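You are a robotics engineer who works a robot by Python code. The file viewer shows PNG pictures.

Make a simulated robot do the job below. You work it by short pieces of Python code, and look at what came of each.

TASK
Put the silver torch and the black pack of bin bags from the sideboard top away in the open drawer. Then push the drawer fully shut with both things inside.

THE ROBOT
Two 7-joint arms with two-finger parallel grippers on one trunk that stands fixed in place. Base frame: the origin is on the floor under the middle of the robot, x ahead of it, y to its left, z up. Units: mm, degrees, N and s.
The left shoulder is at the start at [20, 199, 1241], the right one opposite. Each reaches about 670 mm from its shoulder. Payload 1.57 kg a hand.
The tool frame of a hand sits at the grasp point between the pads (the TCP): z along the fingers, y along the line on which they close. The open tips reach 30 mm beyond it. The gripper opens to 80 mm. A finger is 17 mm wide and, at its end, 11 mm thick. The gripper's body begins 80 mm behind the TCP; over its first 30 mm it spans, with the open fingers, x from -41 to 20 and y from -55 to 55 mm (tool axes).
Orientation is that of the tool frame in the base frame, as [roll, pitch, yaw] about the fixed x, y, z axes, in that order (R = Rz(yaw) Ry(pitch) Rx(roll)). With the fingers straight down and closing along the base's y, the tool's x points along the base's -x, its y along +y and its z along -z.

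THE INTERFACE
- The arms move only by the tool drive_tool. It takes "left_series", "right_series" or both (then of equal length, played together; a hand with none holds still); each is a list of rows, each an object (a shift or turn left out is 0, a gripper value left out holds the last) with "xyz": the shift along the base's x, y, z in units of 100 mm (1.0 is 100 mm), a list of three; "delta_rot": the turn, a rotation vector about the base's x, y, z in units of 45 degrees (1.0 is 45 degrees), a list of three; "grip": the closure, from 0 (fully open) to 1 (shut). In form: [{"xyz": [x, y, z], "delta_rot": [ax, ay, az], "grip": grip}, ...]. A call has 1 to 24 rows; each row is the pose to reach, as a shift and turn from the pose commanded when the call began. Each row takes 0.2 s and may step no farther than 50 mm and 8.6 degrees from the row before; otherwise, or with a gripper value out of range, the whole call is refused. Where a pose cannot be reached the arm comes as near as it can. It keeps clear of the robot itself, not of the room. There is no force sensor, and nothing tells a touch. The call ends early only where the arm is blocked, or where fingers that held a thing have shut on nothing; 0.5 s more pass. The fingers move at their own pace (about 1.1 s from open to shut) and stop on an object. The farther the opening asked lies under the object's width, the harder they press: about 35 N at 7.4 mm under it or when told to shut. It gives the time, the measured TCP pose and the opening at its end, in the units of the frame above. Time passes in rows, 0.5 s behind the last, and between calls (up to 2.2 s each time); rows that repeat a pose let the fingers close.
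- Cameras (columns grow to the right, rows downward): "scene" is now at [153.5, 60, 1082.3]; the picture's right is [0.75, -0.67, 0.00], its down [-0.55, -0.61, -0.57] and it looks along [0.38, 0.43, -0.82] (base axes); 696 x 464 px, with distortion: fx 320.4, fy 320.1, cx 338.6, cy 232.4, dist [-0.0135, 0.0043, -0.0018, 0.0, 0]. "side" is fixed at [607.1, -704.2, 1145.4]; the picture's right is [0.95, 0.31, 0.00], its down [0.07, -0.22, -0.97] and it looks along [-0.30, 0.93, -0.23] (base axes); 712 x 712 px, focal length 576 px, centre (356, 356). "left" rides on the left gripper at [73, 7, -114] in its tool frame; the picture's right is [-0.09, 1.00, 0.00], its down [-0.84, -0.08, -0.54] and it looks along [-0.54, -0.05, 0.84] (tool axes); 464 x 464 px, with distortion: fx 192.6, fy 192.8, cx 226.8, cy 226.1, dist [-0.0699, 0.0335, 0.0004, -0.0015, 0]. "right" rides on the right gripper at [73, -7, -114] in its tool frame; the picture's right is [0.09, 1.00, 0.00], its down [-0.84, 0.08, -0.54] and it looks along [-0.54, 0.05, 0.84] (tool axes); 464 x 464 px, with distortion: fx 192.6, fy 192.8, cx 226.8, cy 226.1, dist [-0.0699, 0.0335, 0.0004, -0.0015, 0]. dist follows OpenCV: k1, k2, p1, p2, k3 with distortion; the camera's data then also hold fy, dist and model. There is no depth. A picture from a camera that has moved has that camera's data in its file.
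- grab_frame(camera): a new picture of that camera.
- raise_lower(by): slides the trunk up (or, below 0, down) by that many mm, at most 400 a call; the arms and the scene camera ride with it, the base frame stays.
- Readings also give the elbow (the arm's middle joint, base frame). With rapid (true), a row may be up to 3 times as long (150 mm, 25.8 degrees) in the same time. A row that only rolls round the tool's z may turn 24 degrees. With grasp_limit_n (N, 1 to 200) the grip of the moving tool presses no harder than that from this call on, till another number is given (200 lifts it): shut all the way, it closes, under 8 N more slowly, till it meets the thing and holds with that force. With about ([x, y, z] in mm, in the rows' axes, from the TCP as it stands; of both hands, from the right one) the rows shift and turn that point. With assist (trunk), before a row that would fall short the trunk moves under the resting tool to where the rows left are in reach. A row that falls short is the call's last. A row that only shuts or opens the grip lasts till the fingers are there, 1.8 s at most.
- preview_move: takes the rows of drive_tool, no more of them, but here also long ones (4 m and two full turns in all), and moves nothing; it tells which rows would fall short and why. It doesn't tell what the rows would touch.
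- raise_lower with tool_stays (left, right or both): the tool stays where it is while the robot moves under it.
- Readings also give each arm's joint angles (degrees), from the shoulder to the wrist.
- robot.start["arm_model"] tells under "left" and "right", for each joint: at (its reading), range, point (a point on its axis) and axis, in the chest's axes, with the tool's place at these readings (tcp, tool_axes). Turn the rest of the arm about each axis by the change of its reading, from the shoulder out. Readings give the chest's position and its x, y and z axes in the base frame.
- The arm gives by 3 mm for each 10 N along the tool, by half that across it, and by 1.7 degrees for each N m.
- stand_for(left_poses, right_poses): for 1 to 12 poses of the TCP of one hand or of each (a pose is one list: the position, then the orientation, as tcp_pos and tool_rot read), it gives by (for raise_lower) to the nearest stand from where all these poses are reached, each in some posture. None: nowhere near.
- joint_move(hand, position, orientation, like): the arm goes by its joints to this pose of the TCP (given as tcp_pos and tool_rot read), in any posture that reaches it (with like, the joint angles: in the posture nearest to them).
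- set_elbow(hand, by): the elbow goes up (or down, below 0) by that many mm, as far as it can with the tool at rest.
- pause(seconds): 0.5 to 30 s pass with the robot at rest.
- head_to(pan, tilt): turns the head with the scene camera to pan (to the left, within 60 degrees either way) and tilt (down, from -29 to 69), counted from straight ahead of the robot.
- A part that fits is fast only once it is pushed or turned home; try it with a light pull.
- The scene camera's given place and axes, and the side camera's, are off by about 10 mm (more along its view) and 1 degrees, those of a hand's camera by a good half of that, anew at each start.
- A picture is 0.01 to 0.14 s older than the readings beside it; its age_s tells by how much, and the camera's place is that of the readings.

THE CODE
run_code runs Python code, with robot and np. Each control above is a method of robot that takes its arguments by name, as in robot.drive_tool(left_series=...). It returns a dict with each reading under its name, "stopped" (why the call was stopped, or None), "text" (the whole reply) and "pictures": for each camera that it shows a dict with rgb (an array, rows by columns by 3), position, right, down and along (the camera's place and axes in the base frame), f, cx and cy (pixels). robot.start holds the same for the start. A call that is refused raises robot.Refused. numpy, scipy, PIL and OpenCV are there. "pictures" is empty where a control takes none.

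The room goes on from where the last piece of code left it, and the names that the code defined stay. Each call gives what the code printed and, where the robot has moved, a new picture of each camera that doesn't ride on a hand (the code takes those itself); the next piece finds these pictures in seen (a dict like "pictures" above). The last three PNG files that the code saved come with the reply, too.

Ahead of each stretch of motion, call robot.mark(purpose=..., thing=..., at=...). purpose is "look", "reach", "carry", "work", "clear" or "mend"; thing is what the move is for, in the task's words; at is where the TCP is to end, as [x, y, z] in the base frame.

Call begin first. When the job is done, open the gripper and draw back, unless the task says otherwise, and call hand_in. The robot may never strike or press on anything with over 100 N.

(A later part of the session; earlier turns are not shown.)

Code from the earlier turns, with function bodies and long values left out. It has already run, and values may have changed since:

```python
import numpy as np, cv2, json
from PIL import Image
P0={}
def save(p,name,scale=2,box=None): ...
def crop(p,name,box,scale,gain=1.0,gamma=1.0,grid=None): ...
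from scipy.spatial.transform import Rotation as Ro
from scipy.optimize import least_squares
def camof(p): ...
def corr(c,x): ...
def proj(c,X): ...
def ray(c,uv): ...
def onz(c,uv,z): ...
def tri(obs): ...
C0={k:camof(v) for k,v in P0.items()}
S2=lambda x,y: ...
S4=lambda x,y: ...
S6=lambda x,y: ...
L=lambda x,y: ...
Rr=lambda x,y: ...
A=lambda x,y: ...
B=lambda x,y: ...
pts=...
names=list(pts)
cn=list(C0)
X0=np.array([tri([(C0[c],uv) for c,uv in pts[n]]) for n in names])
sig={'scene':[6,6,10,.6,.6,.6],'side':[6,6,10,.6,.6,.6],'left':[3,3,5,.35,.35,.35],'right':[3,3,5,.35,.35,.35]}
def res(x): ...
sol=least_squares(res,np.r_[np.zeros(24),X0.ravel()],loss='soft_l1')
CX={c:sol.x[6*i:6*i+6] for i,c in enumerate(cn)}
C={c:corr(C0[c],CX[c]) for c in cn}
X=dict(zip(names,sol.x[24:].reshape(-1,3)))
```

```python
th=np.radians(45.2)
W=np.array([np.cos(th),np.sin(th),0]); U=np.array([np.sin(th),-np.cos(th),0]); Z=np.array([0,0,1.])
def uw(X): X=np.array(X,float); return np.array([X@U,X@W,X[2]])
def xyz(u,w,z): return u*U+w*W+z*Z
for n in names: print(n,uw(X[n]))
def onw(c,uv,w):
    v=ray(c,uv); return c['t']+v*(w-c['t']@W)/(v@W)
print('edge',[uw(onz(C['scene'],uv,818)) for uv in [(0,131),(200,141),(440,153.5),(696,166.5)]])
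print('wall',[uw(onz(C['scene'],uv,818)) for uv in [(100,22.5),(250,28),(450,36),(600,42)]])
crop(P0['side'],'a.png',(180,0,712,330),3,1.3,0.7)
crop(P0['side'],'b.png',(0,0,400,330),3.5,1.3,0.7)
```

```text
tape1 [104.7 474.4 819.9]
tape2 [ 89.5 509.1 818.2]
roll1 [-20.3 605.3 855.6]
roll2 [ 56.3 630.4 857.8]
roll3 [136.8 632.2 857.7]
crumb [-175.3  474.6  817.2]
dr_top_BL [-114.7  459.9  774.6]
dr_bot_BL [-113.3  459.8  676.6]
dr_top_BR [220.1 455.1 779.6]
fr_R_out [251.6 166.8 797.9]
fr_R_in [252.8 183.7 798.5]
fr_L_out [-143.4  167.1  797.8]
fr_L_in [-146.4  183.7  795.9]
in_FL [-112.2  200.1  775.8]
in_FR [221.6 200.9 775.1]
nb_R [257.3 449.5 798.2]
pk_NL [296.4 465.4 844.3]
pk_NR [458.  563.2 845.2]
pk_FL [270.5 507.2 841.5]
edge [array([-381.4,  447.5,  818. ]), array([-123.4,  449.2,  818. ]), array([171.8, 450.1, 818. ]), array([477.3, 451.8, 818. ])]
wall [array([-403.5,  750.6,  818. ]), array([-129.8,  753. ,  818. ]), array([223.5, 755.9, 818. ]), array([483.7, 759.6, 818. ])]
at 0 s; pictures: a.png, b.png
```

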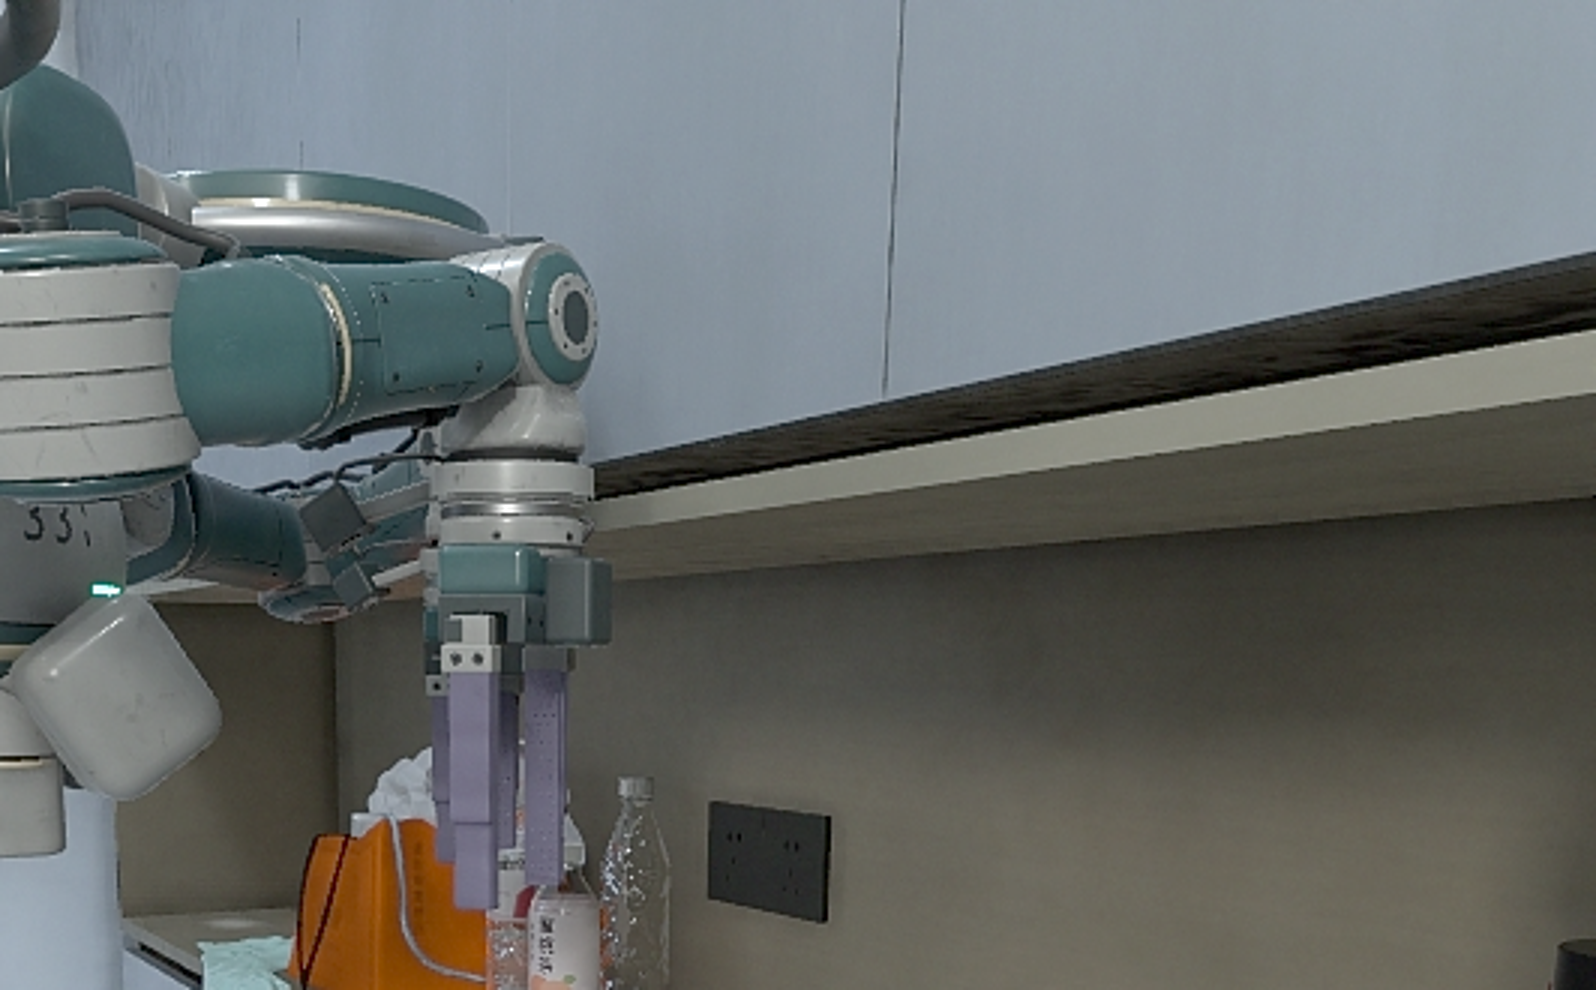

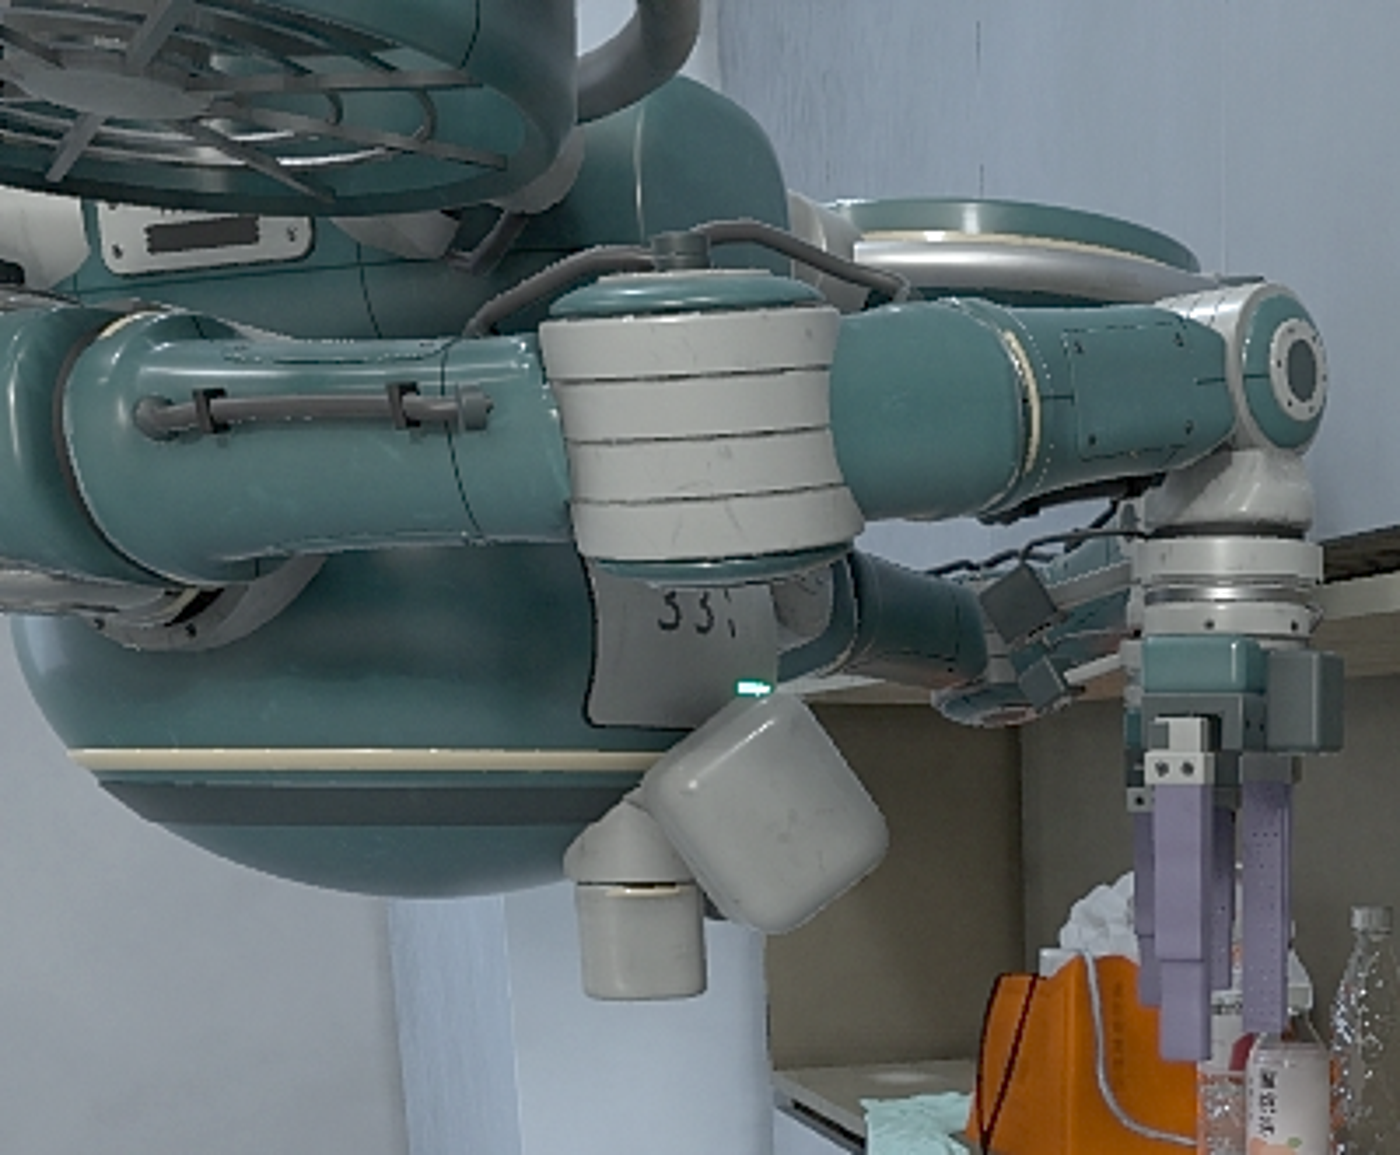

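```python
A3=lambda x,y:(x/3+180,y/3)
print('shelf back',[uw(onw(C['side'],A3(*p),754)) for p in [(640,578),(1100,538),(1590,498)]])
print('shelf front low',[uw(onw(C['side'],A3(*p),450)) for p in [(600,530),(1100,461),(1590,392)]])
print('shelf front top',[uw(onw(C['side'],A3(*p),450)) for p in [(600,499),(1590,333)]])
print('cab low',[uw(onw(C['side'],A3(*p),450)) for p in [(600,463),(1590,253)]])
def ortho(c,p,z,ur,wr,s=2,gain=1.3,gamma=.7,step=50):
    us=np.arange(ur[0],ur[1],1/s); ws=np.arange(wr[1],wr[0],-1/s)
    uu,ww=np.meshgrid(us,ws); Xs=uu.reshape(-1,1)*U+ww.reshape(-1,1)*W+z*Z
    m=(proj(c,Xs)-0.5).reshape(len(ws),len(us),2).astype(np.float32)
    a=(np.clip((np.asarray(p['rgb'])/255*gain)**gamma,0,1)*255).astype(np.uint8)
    im=cv2.remap(a,m[...,0],m[...,1],cv2.INTER_CUBIC)
    ov=im.copy()
    for u in range(int(np.ceil(ur[0]/step))*step,ur[1],step):
        x=int((u-ur[0])*s); cv2.line(ov,(x,0),(x,im.shape[0]),(255,255,0),1); cv2.putText(ov,str(u),(x+2,12),0,.45,(255,0,0),1);cv2.putText(im,str(u),(x+2,12),0,.45,(255,0,0),1)
    for w in range(int(np.ceil(wr[0]/step))*step,wr[1],step):
        y=int((wr[1]-w)*s); cv2.line(ov,(0,y),(im.shape[1],y),(255,255,0),1); cv2.putText(ov,str(w),(2,y-2),0,.45,(255,0,0),1);cv2.putText(im,str(w),(2,y-2),0,.45,(255,0,0),1)
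    return cv2.addWeighted(im,.7,ov,.3,0)
Image.fromarray(np.hstack([ortho(C[c],P0[c],838,(-300,-80),(450,730),3) for c in ['scene','left']])).save('a.png')
Image.fromarray(np.vstack([ortho(C[c],P0[c],844,(200,650),(400,720),2.4) for c in ['scene','right']])).save('b.png')
Image.fromarray(np.vstack([ortho(C[c],P0[c],818,(-600,850),(400,800),1.1,step=100) for c in ['scene','side','right']])).save('c.png')
```

```text
shelf back [array([-503.9,  754. , 1216.6]), array([  72.5,  754. , 1220.6]), array([ 387.1,  754. , 1221.6])]
shelf front low [array([ -27.6,  450. , 1220.5]), array([ 383.3,  450. , 1222.9]), array([ 581.3,  450. , 1224.4])]
shelf front top [array([ -28.2,  450. , 1238.4]), array([ 578.8,  450. , 1241.1])]
cab low [array([ -28.9,  450. , 1259. ]), array([ 575.4,  450. , 1263.6])]
at 0 s; pictures: a.png, b.png, c.png
```

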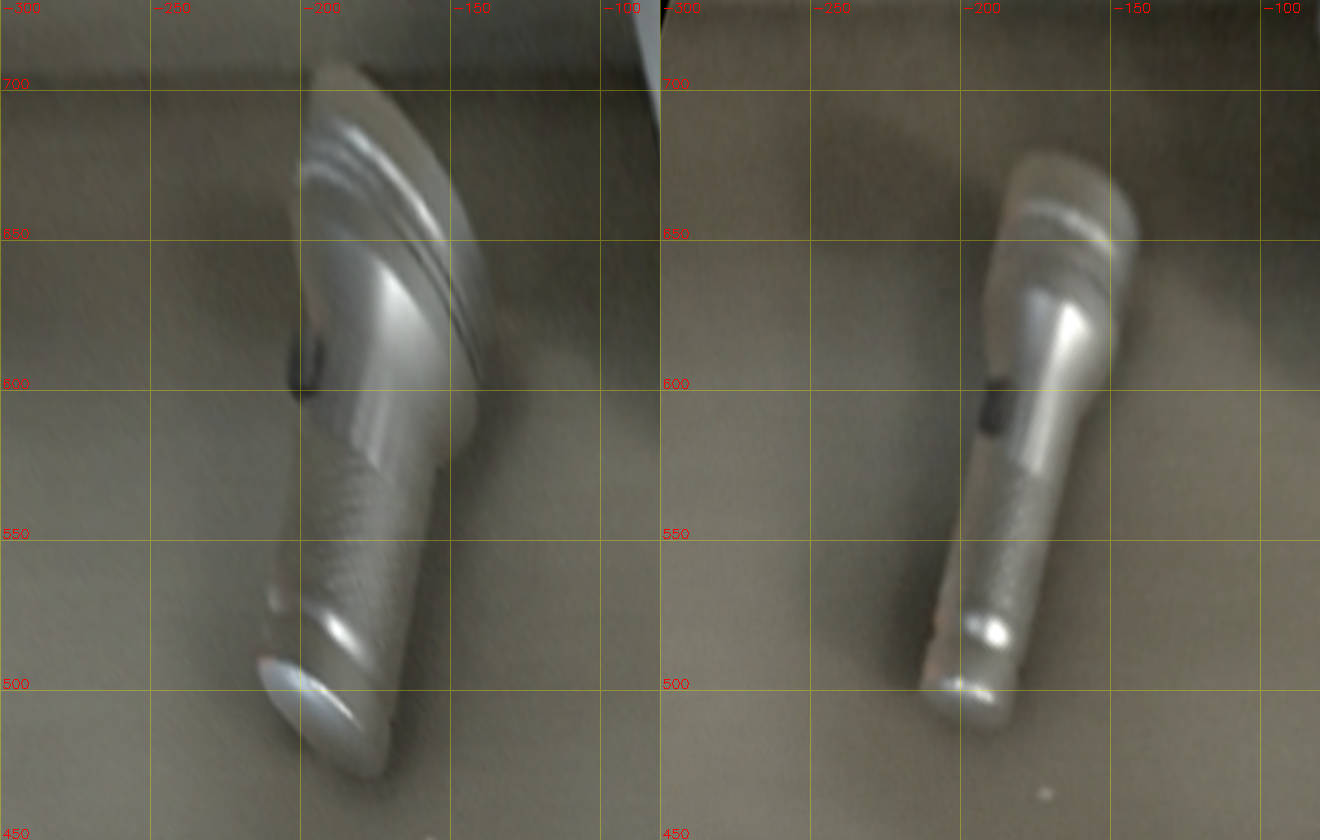

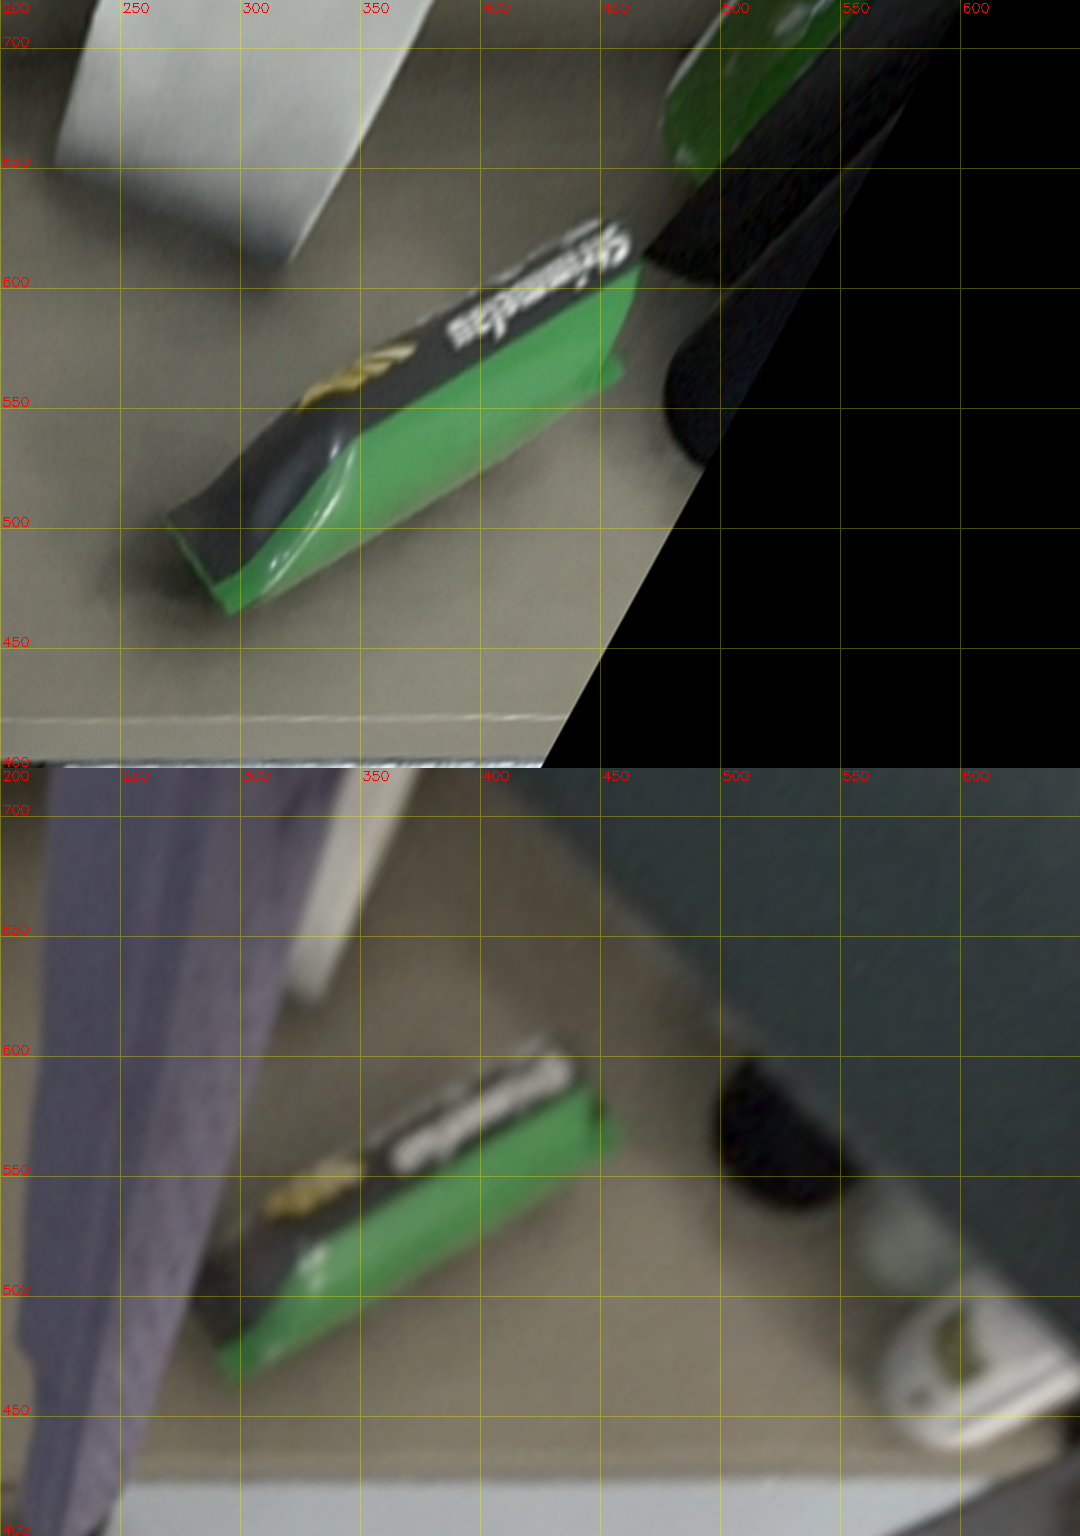

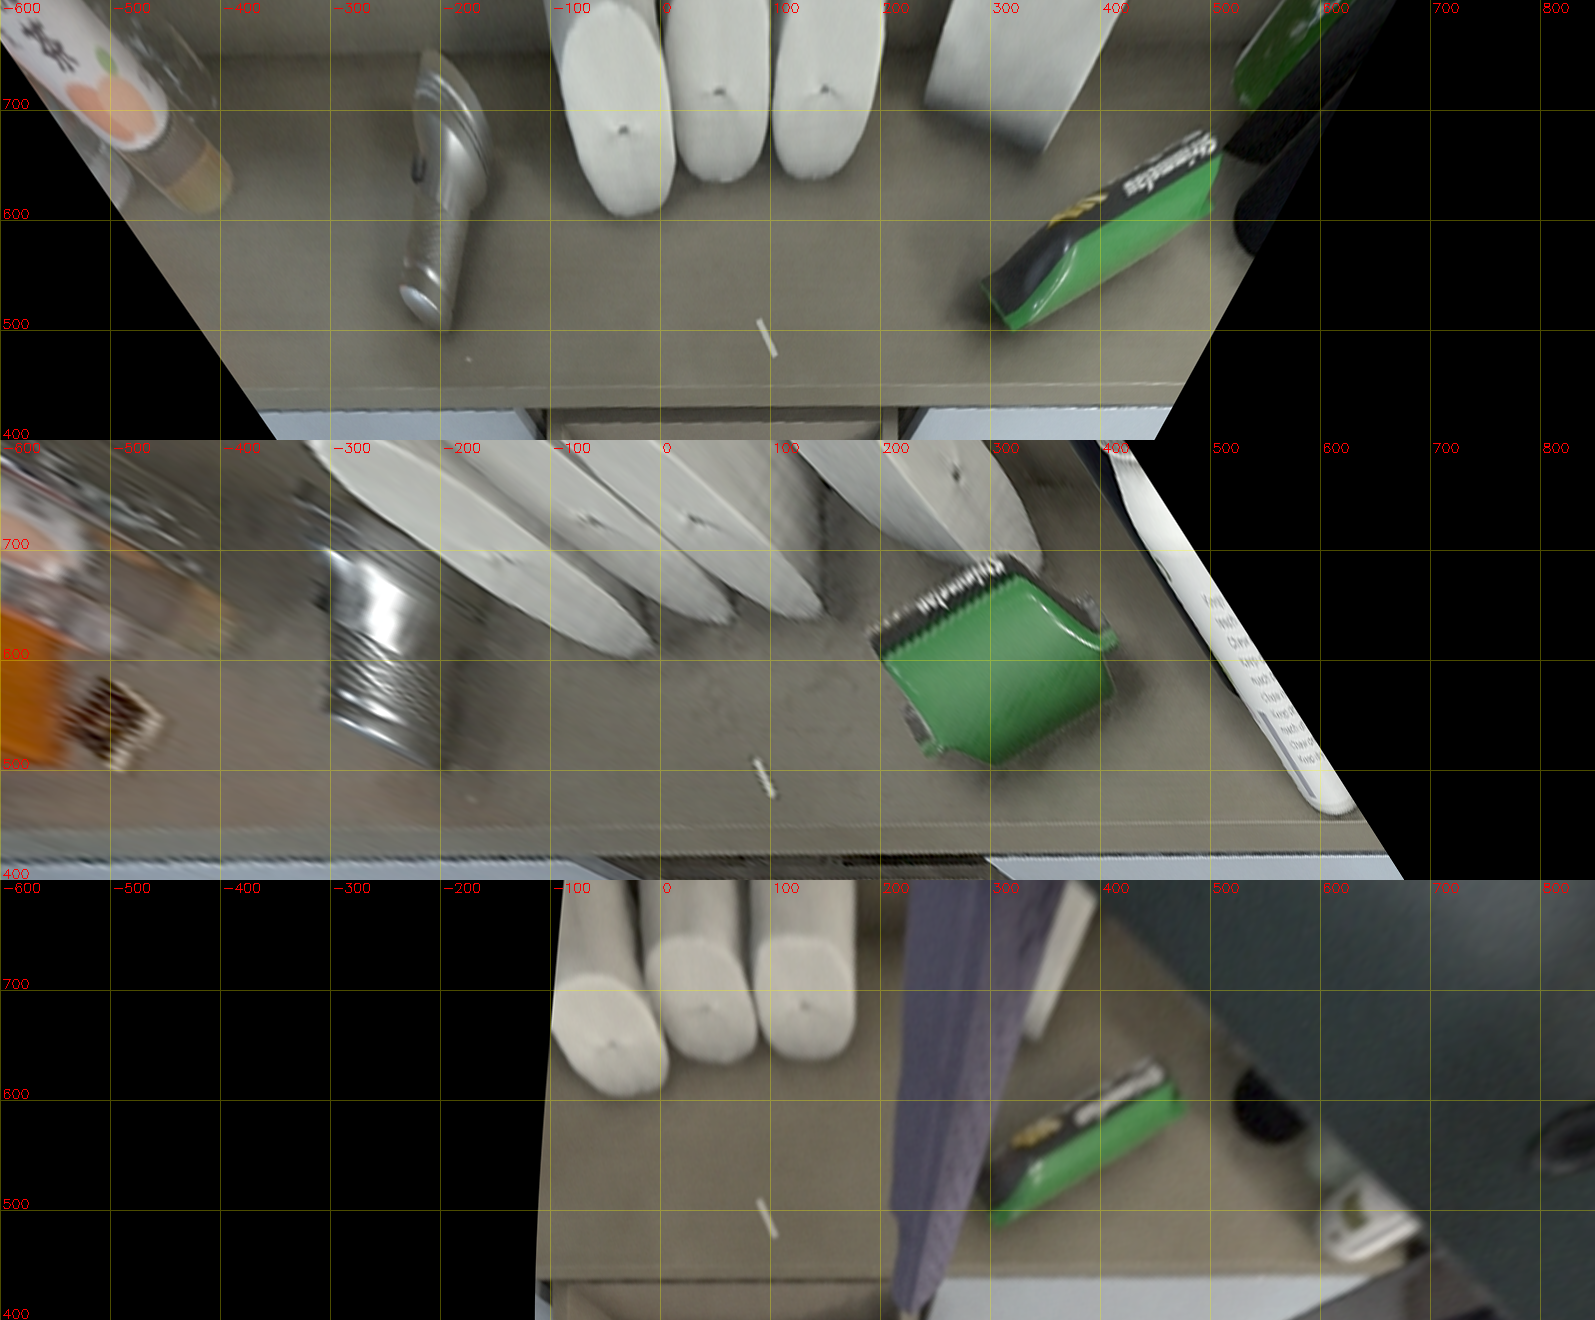

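```python
def near_xy(c,uv,xy):
    v=ray(c,uv); s=((np.array(xy)-c['t'][:2])@v[:2])/(v[:2]@v[:2]); return c['t']+s*v
B35=lambda x,y:(x/3.5,y/3.5)
print('trunk bottom',near_xy(C['side'],B35(420,897),(0,0)),'trunk left',near_xy(C['side'],B35(12,630),(0,0)))
print('head bottom',near_xy(C['side'],B35(640,998),(130,20)),near_xy(C['side'],B35(778,932),(150,50)),near_xy(C['side'],B35(887,840),(160,60)))
for n,p in dict(camA=(978,603),camB=(1022,560),camC=(1060,608),camD=(1018,646),boxlow=(1343,750),boxtop=(1343,655),wristtop=(1270,283),wristR=(1328,365),tip=(1185,1060),flL=(1145,560),flR=(1322,560)).items():
    print(n,near_xy(C['side'],B35(*p),(276,14) if 'cam' in n else (349,20 if n!='tip' else -25))-np.array([349.1,20.1,1072.4]))
# torch fit from silhouettes: axis point a(s), radius
sil=[('left',L(1108,600)[1]),('left',L(1160,715)[1]),('left',L(1192,580)[1]),('left',L(1232,680)[1]),
     ('scene',S4(630,318)[1]),('scene',S4(690,250)[1]),('scene',S4(700,392)[1]),('scene',S4(790,297)[1]),
     ('side',A(880,270)[1]),('side',A(950,263)[1]),('side',A(880,331)[1]),('side',A(950,326)[1])]
def rs(x):
    a=xyz(x[0],560,x[1]); d=xyz(x[2],1,x[3]); d/=np.linalg.norm(d); r=[]
    for c,uv in sil:
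        v=ray(C[c],uv); n=np.cross(v,d); n/=np.linalg.norm(n); r.append(abs((a-C[c]['t'])@n)-x[4])
    return np.r_[r,(x[2]-.2)*30,(x[3]-.04)*50]
s=least_squares(rs,[-184,836,.2,.04,15]); print(np.round(s.x,3).tolist(),s.fun)
def Rtool(az,tilt,roll=0):
    R0=np.diag([-1.,1,-1]); return Ro.from_euler('z',az,degrees=True).as_matrix()@Ro.from_euler('y',-tilt,degrees=True).as_matrix()@R0@Ro.from_euler('z',roll,degrees=True).as_matrix()
def rpy(R): return Ro.from_matrix(R).as_euler('xyz',degrees=True)
def pose(p,R): return [float(v) for v in np.r_[p,rpy(R)]]
pkc=(X['pk_NR']+X['pk_FL'])/2; pkd=X['pk_NR']-X['pk_NL']; pkd[2]=0; pkd/=np.linalg.norm(pkd); pkaz=np.degrees(np.arctan2(pkd[1],pkd[0])); print(pkc,pkaz)
for off in (25,35,45):
  for t in (40,45,50):
    g=pkc-off*pkd; g[2]=852
    print(off,t,robot.stand_for(left_poses=[pose(g,Rtool(pkaz,t))])['text'])
print(robot.stand_for(left_poses=[pose(xyz(-183,567,852),Rtool(33.7,0))])['text'])
```

```text
trunk bottom [  -1.4   -1.2 1090.1] trunk left [ -90.4 -104.3 1193.4]
head bottom [ 103.2    1.  1051.6] [ 142.4   45.3 1076.5] [ 181.4   71.7 1114.6]
camA [-90.2 -14.4 132.3]
camB [-75.2  -7.1 147.8]
camC [-62.6  -1.5 130.9]
camD [-77.1  -8.  117.1]
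boxlow [44.5 12.7 79.7]
boxtop [ 43.9  12.6 113.5]
wristtop [ 16.9   5.5 239.7]
wristR [ 37.1  11.  212.6]
tip [  2.9 -44.  -30.5]
flL [-25.   -9.9 146.3]
flR [ 35.9  10.7 146.7]
[-185.628, 833.954, 0.219, 0.038, 14.642] [ 0.1  0.6  0.5  0.2 -0.7  1.1 -0.2  0.5 -0.7 -0.4 -0.9 -0.1  0.6 -0.1]
[635.6 123.1 843.3] -13.60128807667369
25 40 by: None
25 45 by: None
25 50 by: -200.0
35 40 by: None
35 45 by: None
35 50 by: -200.0
45 40 by: None
45 45 by: -200.0
45 50 by: -200.0
by: -200.0
at 0 s; pictures: scene, side
```

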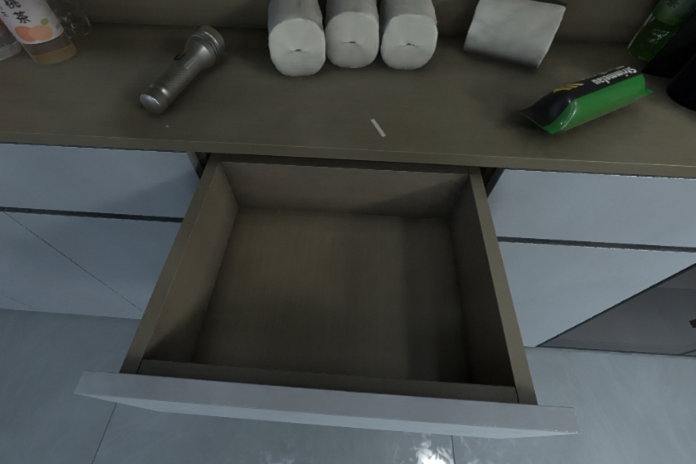

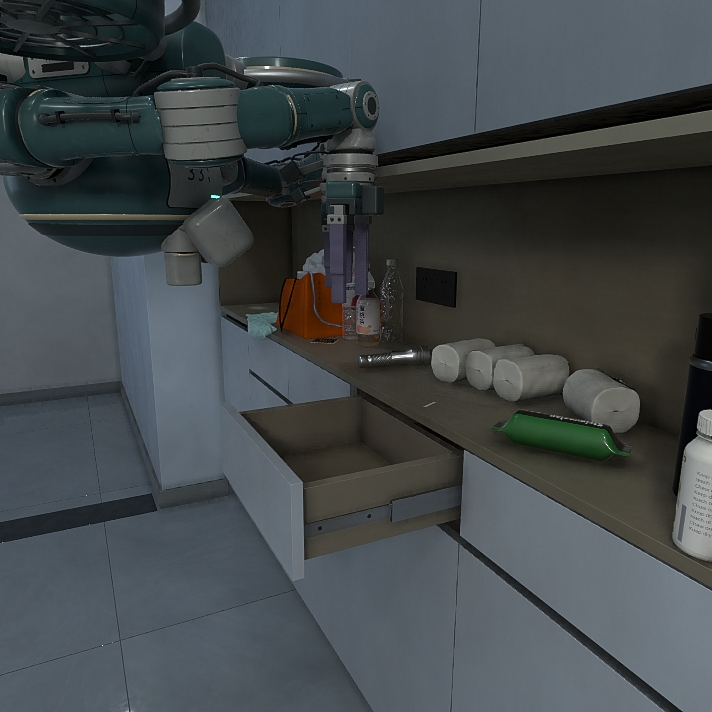

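```python
cur_p=np.array(robot.start['left_tcp_pos']); cur_R=Ro.from_euler('xyz',robot.start['left_tool_rot'],degrees=True).as_matrix()
def row(p,R,p0,R0,g=None):
    r={'xyz':((np.array(p)-p0)/100).tolist(),'delta_rot':(Ro.from_matrix(R@R0.T).as_rotvec(degrees=True)/45).tolist()}
    if g is not None: r['grip']=float(g)
    return r
dz=180
taz=45.2-np.degrees(np.arctan(.21))
g=pkc-32*pkd; g[2]=852
seq=[(xyz(-150,500,900),Rtool(taz,0)),(xyz(-184,567,900),Rtool(taz,0)),(xyz(-184,567,852),Rtool(taz,0)),(xyz(-184,567,900),Rtool(taz,0)),
     (xyz(-15,280,880),Rtool(-44.8,0)),(xyz(-15,280,712),Rtool(-44.8,0)),(xyz(-15,280,860),Rtool(-44.8,0)),
     (g-120*pkd+[0,0,70],Rtool(pkaz,30)),(g-30*pkd+[0,0,50],Rtool(pkaz,48)),(g,Rtool(pkaz,48)),(g+[0,0,40],Rtool(pkaz,48)),
     (xyz(75,365,880),Rtool(-40,48)),(xyz(75,365,712),Rtool(-40,48))]
for n in range(1,len(seq)+1):
    r=robot.preview_move(left_series=[row(p+[0,0,dz],R,cur_p,cur_R) for p,R in seq[:n]])
    print(n,r['text'])
print(r.keys())
```

```text
1 every row is in reach
2 every row is in reach
3 every row is in reach
4 every row is in reach
5 left hand would fall short: row 5 (row 5: the arm would meet the robot's body; short by 189.0 mm and 44.0 degrees; the last pose is in reach with the trunk moved by 150.0 mm; with assist the robot looks for a place from which the rows are in reach)
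6 left hand would fall short: row 5, 6 (row 5: the arm would meet the robot's body; short by 189.0 mm and 44.0 degrees; another posture of the arm reaches the last pose; with assist the robot looks for a place from which the rows are in reach)
7 left hand would fall short: row 5, 6, 7 (row 5: the arm would meet the robot's body; short by 189.0 mm and 44.0 degrees; the last pose is in reach with the trunk moved by 150.0 mm; with assist the robot looks for a place from which the rows are in reach)
8 left hand would fall short: row 5, 6, 7 (row 5: the arm would meet the robot's body; short by 189.0 mm and 44.0 degrees; another posture of the arm reaches the last pose; with assist the robot looks for a place from which the rows are in reach)
9 left hand would fall short: row 5, 6, 7 (row 5: the arm would meet the robot's body; short by 189.0 mm and 44.0 degrees; another posture of the arm reaches the last pose; with assist the robot looks for a place from which the rows are in reach)
10 left hand would fall short: row 5, 6, 7 (row 5: the arm would meet the robot's body; short by 189.0 mm and 44.0 degrees; another posture of the arm reaches the last pose; with assist the robot looks for a place from which the rows are in reach)
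11 left hand would fall short: row 5, 6, 7 (row 5: the arm would meet the robot's body; short by 189.0 mm and 44.0 degrees; another posture of the arm reaches the last pose; with assist the robot looks for a place from which the rows are in reach)
12 left hand would fall short: row 5, 6, 7 (row 5: the arm would meet the robot's body; short by 189.0 mm and 44.0 degrees; another posture of the arm reaches the last pose; with assist the robot looks for a place from which the rows are in reach)
13 left hand would fall short: row 5, 6, 7 (row 5: the arm would meet the robot's body; short by 189.0 mm and 44.0 degrees; another posture of the arm reaches the last pose; with assist the robot looks for a place from which the rows are in reach)
dict_keys(['stopped', 'text', 'left hand would fall short', 'pictures'])
at 0 s; pictures: scene, side
```

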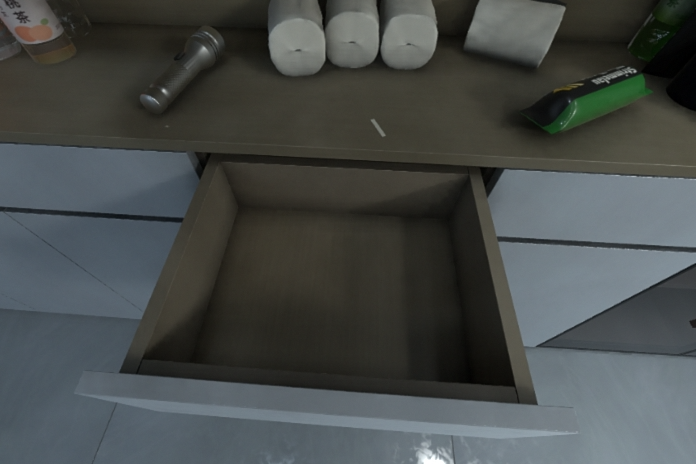

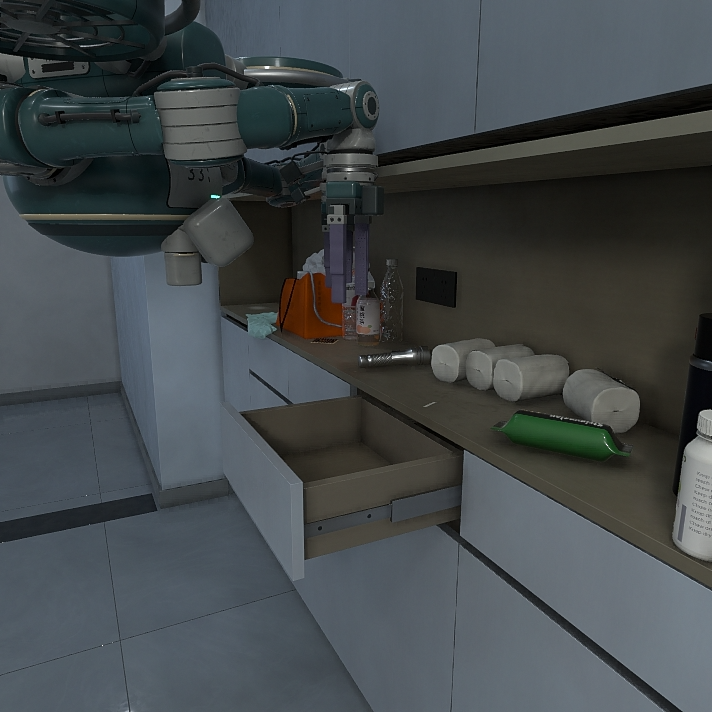

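```python
def pv(seq,dz):
    r=robot.preview_move(left_series=[row(np.array(p)+[0,0,dz],R,cur_p,cur_R) for p,R in seq]); return r['text'][:230]
for dz in (100,130,150):
  for (u,w,az) in [(-15,280,-44.8),(-15,320,-44.8),(0,370,-44.8)]:
    seq=[(xyz(-150,500,900),Rtool(taz,0)),(xyz(-184,567,900),Rtool(taz,0)),(xyz(-184,567,852),Rtool(taz,0)),(xyz(-184,567,890),Rtool(taz,0)),
     (xyz(u,w,870),Rtool(az,0)),(xyz(u,w,712),Rtool(az,0)),(xyz(u,w,860),Rtool(az,0))]
    print(dz,u,w,az,pv(seq,dz))
for dz in (130,150,170):
  for off,t in [(30,50),(35,47),(30,54)]:
    g=pkc-off*pkd; g[2]=852
    seq=[(g-120*pkd+[0,0,60],Rtool(pkaz,30)),(g-30*pkd+[0,0,40],Rtool(pkaz,t)),(g,Rtool(pkaz,t)),(g-10*pkd+[0,0,35],Rtool(pkaz,t)),
     (xyz(75,365,880),Rtool(-40,t)),(xyz(75,365,712),Rtool(-40,t))]
    print(dz,off,t,pv(seq,dz))
```

```text
100 -15 280 -44.8 left hand would fall short: row 5, 7 (row 5: joint 4 at its end (1 is at the shoulder); short by 41.0 mm and 10.0 degrees; the last pose is in reach with the trunk moved by 50.0 mm; with assist the robot looks for a place from whi
100 -15 320 -44.8 every row is in reach
100 0 370 -44.8 every row is in reach
130 -15 280 -44.8 left hand would fall short: row 5, 6, 7 (row 5: joint 4 at its end (1 is at the shoulder); short by 55.0 mm and 13.0 degrees; the last pose is in reach with the trunk moved by 100.0 mm; with assist the robot looks for a place from
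130 -15 320 -44.8 every row is in reach
130 0 370 -44.8 every row is in reach
150 -15 280 -44.8 left hand would fall short: row 5, 6, 7 (row 5: joint 4 at its end (1 is at the shoulder); short by 57.0 mm and 13.0 degrees; the last pose is in reach with the trunk moved by 100.0 mm; with assist the robot looks for a place from
150 -15 320 -44.8 every row is in reach
150 0 370 -44.8 every row is in reach
130 30 50 every row is in reach
130 35 47 every row is in reach
130 30 54 every row is in reach
150 30 50 every row is in reach
150 35 47 every row is in reach
150 30 54 every row is in reach
170 30 50 every row is in reach
170 35 47 every row is in reach
170 30 54 every row is in reach
at 0 s; pictures: scene, side
```

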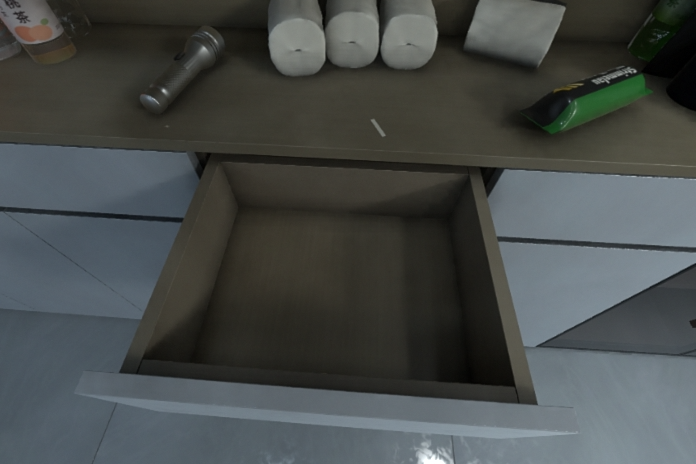

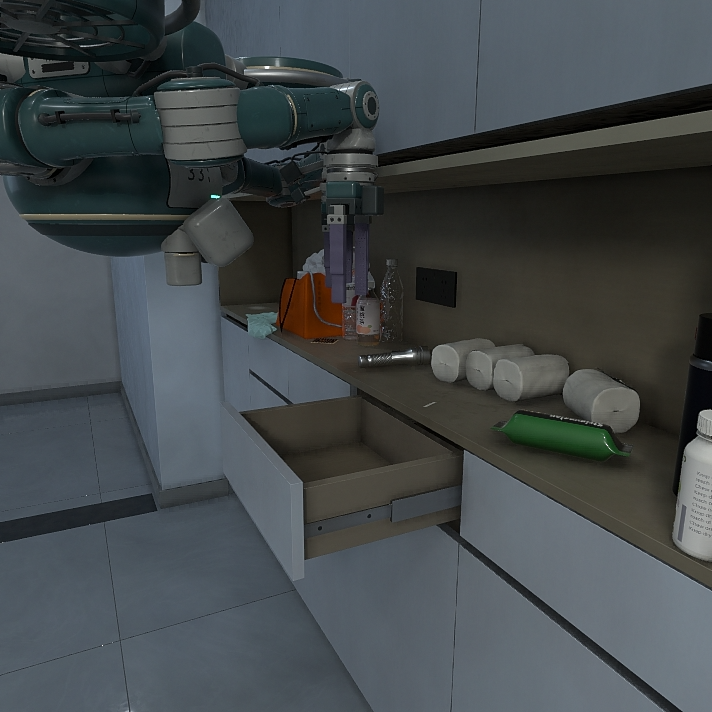

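```python
print('button',uw(tri([(C['scene'],S4(718,226)[1]),(C['left'],L(1230,710)[1])])), uw(tri([(C['scene'],S4(703,239)[1]),(C['left'],L(1224,693)[1])])))
print('tail',uw(tri([(C['scene'],S4(600,415)[1]),(C['left'],L(1130,532)[1]),(C['side'],A(795,305)[1])])))
g=pkc-35*pkd; g[2]=852; t=47
seq=[(xyz(-150,500,900),Rtool(taz,0)),(xyz(-185,560,900),Rtool(taz,0)),(xyz(-185,560,852),Rtool(taz,0)),(xyz(-185,560,890),Rtool(taz,0)),
     (xyz(0,330,875),Rtool(-40,0)),(xyz(10,290,790),Rtool(-44.8,0)),(xyz(10,272,712),Rtool(-44.8,0)),(xyz(10,275,760),Rtool(-44.8,0)),(xyz(60,350,860),Rtool(-35,10)),
     (g-120*pkd+[0,0,60],Rtool(pkaz,30)),(g-30*pkd+[0,0,40],Rtool(pkaz,t)),(g,Rtool(pkaz,t)),(g-10*pkd+[0,0,35],Rtool(pkaz,t)),
     (xyz(72,372,880),Rtool(-42,t)),(xyz(72,372,712),Rtool(-42,t)),(xyz(72,372,780),Rtool(-42,t))]
print(pv(seq,140))
for dz in (0,50):
  for u in (-60,0,50):
    for t0 in (0,15,30):
      seq=[(xyz(72,372,860),Rtool(-42,47)),(xyz(u,230,845),Rtool(15,20)),(xyz(u,115,835),Rtool(45.2,t0)),(xyz(u,120,775),Rtool(45.2,t0)),(xyz(u,430,775),Rtool(45.2,30))]
      print(dz,u,t0,pv(seq,dz))
```

```text
button [-185.   584.8  850. ] [-187.2  575.8  850. ]
tail [-200.7  497.6  832.8]
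every row is in reach
0 -60 0 every row is in reach
0 -60 15 every row is in reach
0 -60 30 every row is in reach
0 0 0 every row is in reach
0 0 15 every row is in reach
0 0 30 every row is in reach
0 50 0 left hand would fall short: row 3, 4 (row 3: the arm would meet the robot's body; short by 30.0 mm and 9.0 degrees; another posture of the arm reaches the last pose; with assist the robot looks for a place from which the rows are 
0 50 15 left hand would fall short: row 3, 4 (row 3: the arm would meet the robot's body; short by 63.0 mm and 16.0 degrees; another posture of the arm reaches the last pose; with assist the robot looks for a place from which the rows are
0 50 30 left hand would fall short: row 3, 4 (row 3: the arm would meet the robot's body; short by 71.0 mm and 20.0 degrees; another posture of the arm reaches the last pose; with assist the robot looks for a place from which the rows are
50 -60 0 left hand would fall short: row 2, 3, 4, 5 (row 2: joint 4 at its end (1 is at the shoulder); short by 101.0 mm and 33.0 degrees; another posture of the arm reaches the last pose; with assist the robot looks for a place from which
50 -60 15 left hand would fall short: row 2, 3, 4, 5 (row 2: joint 4 at its end (1 is at the shoulder); short by 101.0 mm and 33.0 degrees; another posture of the arm reaches the last pose; with assist the robot looks for a place from which
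50 -60 30 left hand would fall short: row 2, 3, 4 (row 2: joint 4 at its end (1 is at the shoulder); short by 101.0 mm and 33.0 degrees; another posture of the arm reaches the last pose; with assist the robot looks for a place from which th
50 0 0 left hand would fall short: row 2, 3, 4 (row 2: joint 4 at its end (1 is at the shoulder); short by 74.0 mm and 29.0 degrees; another posture of the arm reaches the last pose; with assist the robot looks for a place from which the
50 0 15 left hand would fall short: row 2, 3, 4 (row 2: joint 4 at its end (1 is at the shoulder); short by 74.0 mm and 29.0 degrees; another posture of the arm reaches the last pose; with assist the robot looks for a place from which the
50 0 30 left hand would fall short: row 2, 3, 4 (row 2: joint 4 at its end (1 is at the shoulder); short by 74.0 mm and 29.0 degrees; another posture of the arm reaches the last pose; with assist the robot looks for a place from which the
50 50 0 left hand would fall short: row 2, 3, 4, 5 (row 2: the arm would meet the robot's body; short by 15.0 mm and 7.0 degrees; another posture of the arm reaches the last pose; with assist the robot looks for a place from which the row
50 50 15 left hand would fall short: row 2, 3, 4, 5 (row 2: the arm would meet the robot's body; short by 15.0 mm and 7.0 degrees; another posture of the arm reaches the last pose; with assist the robot looks for a place from which the row
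50 50 30 left hand would fall short: row 2, 3, 4, 5 (row 2: the arm would meet the robot's body; short by 15.0 mm and 7.0 degrees; another posture of the arm reaches the last pose; with assist the robot looks for a place from which the row
at 0 s; pictures: scene, side
```

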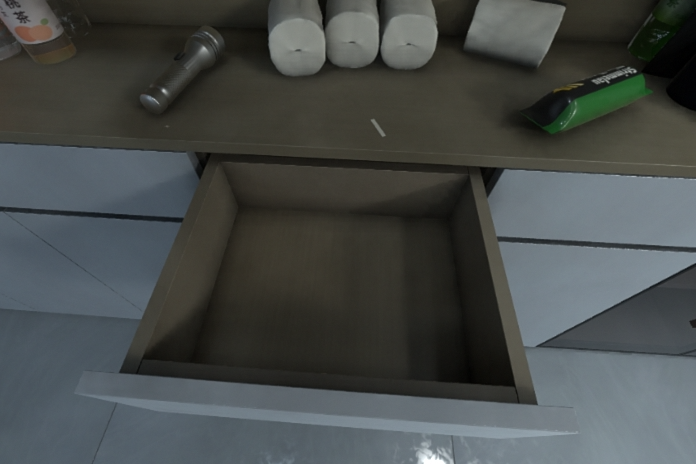

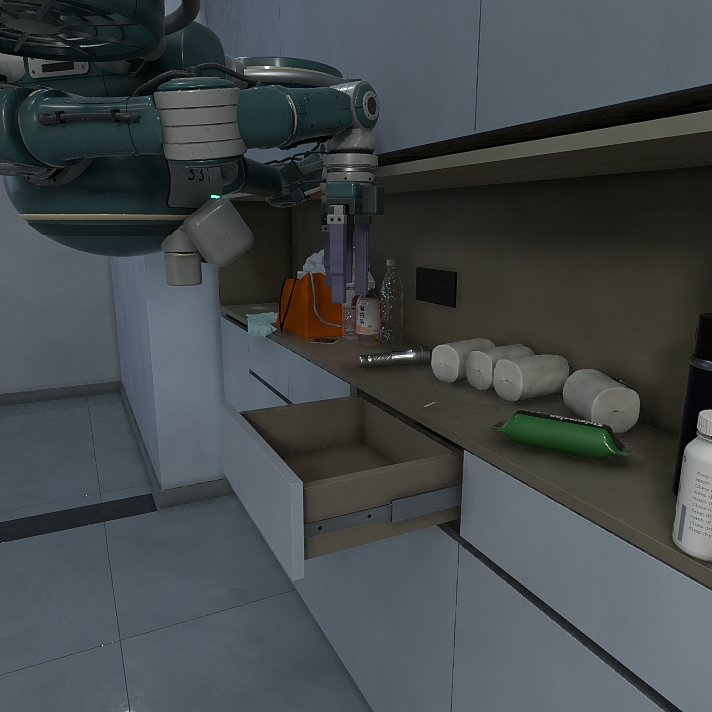

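```python
from scipy.interpolate import PchipInterpolator
# state: u,w,z,az,tilt,grip of the left hand as commanded
cmd=np.r_[uw(cur_p),0.,0.,0.]
def PR(s): return xyz(*s[:3]),Rtool(s[3],s[4])
def plan(keys,v=36,wv=6.5,ramp=1.5,start=None):
    K=np.array([cmd if start is None else start]+[np.array(k,float) for k in keys])
    def cost(a,b):
        (pa,Ra),(pb,Rb)=PR(a),PR(b)
        return max(np.linalg.norm(pa-pb)/v,np.degrees(Ro.from_matrix(Ra@Rb.T).magnitude())/wv,1e-6)
    s=np.r_[0,np.cumsum([cost(a,b) for a,b in zip(K[:-1],K[1:])])]
    f=PchipInterpolator(s,K); ss=np.linspace(0,s[-1],200); D=f(ss)
    c=np.r_[0,np.cumsum([cost(a,b) for a,b in zip(D[:-1],D[1:])])]
    n=int(np.ceil(c[-1]+ramp)); tt=np.linspace(0,n,n*20+1)
    vel=np.clip(np.minimum(tt,n-tt)/ramp,0,1); q=np.r_[0,np.cumsum((vel[1:]+vel[:-1])/2)]; q=q/q[-1]*c[-1]
    return f(np.interp(q[20::20],c,ss))
def rows(S):
    p0,R0=PR(cmd); return [row(*PR(s),p0,R0,min(1,max(0,s[5]))) for s in S]
def show(r):
    print('stopped',r['stopped'],'clock',r['clock'],'tcp uw',uw(r['left_tcp_pos']),'rot',r['left_tool_rot'],'open',r['left_opening'])
    print(' cmd',cmd,'want rot',rpy(PR(cmd)[1]),'elbow uw',uw(r['left_elbow']),'q',r['left_joint angles'],'chest',r['chest position'],'right',uw(r['right_tcp_pos']))
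def go(S,**kw):
    global cmd,last
    rw=rows(S); t=robot.preview_move(left_series=rw)['text']
    if 'every row' not in t: print('NOT MOVED',t); return None
    last=robot.drive_tool(left_series=rw,**kw); cmd=np.array(S[-1]); show(last)
    if last['stopped']: print(last['text'])
    return last
def pic(c):
    p=robot.grab_frame(camera=c)['pictures'][c]; return p,corr(camof(p),CX[c])
robot.mark(purpose='reach',thing='silver torch',at=xyz(-185.6,560,853).tolist())
r=robot.raise_lower(by=-140); cmd[2]-=140; show(r)
taz=45.2-12.2
S=plan([(-185.6,560,895,taz,0,.25)]); print(len(S))
go(S)
pl,cl=pic('left'); crop(pl,'a.png',(0,0,464,464),2.5,1.2,.75)
Image.fromarray(ortho(cl,pl,834,(-280,-90),(470,700),4,step=10)).save('b.png')
```

```text
stopped None clock 2.2 tcp uw [-53.9 375.5 919. ] rot [180.0, -0.1, 179.9] open 80.2
 cmd [-53.9 377.1 918.1   0.    0.    0. ] want rot [180.   0. 180.] elbow uw [-268.5  348.9 1077. ] q [18.6, 83.1, -7.4, 132.5, 92.8, -102.9, 44.4] chest [-0.1, -0.0, 1101.4] right [233.9 260.5 932. ]
8
stopped None clock 4.8 tcp uw [-186.1  559.1  894.7] rot [-179.9, -0.1, -147.2] open 60.8
 cmd [-185.6  560.   895.    33.     0.     0.2] want rot [-180.    0. -147.] elbow uw [-262.9  353.3 1077.4] q [33.1, 82.9, -23.0, 69.2, 80.8, -97.7, 14.9] chest [-0.1, -0.0, 1101.4] right [233.8 260.4 931.5]
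at 5 s; pictures: scene, side, a.png, b.png
```

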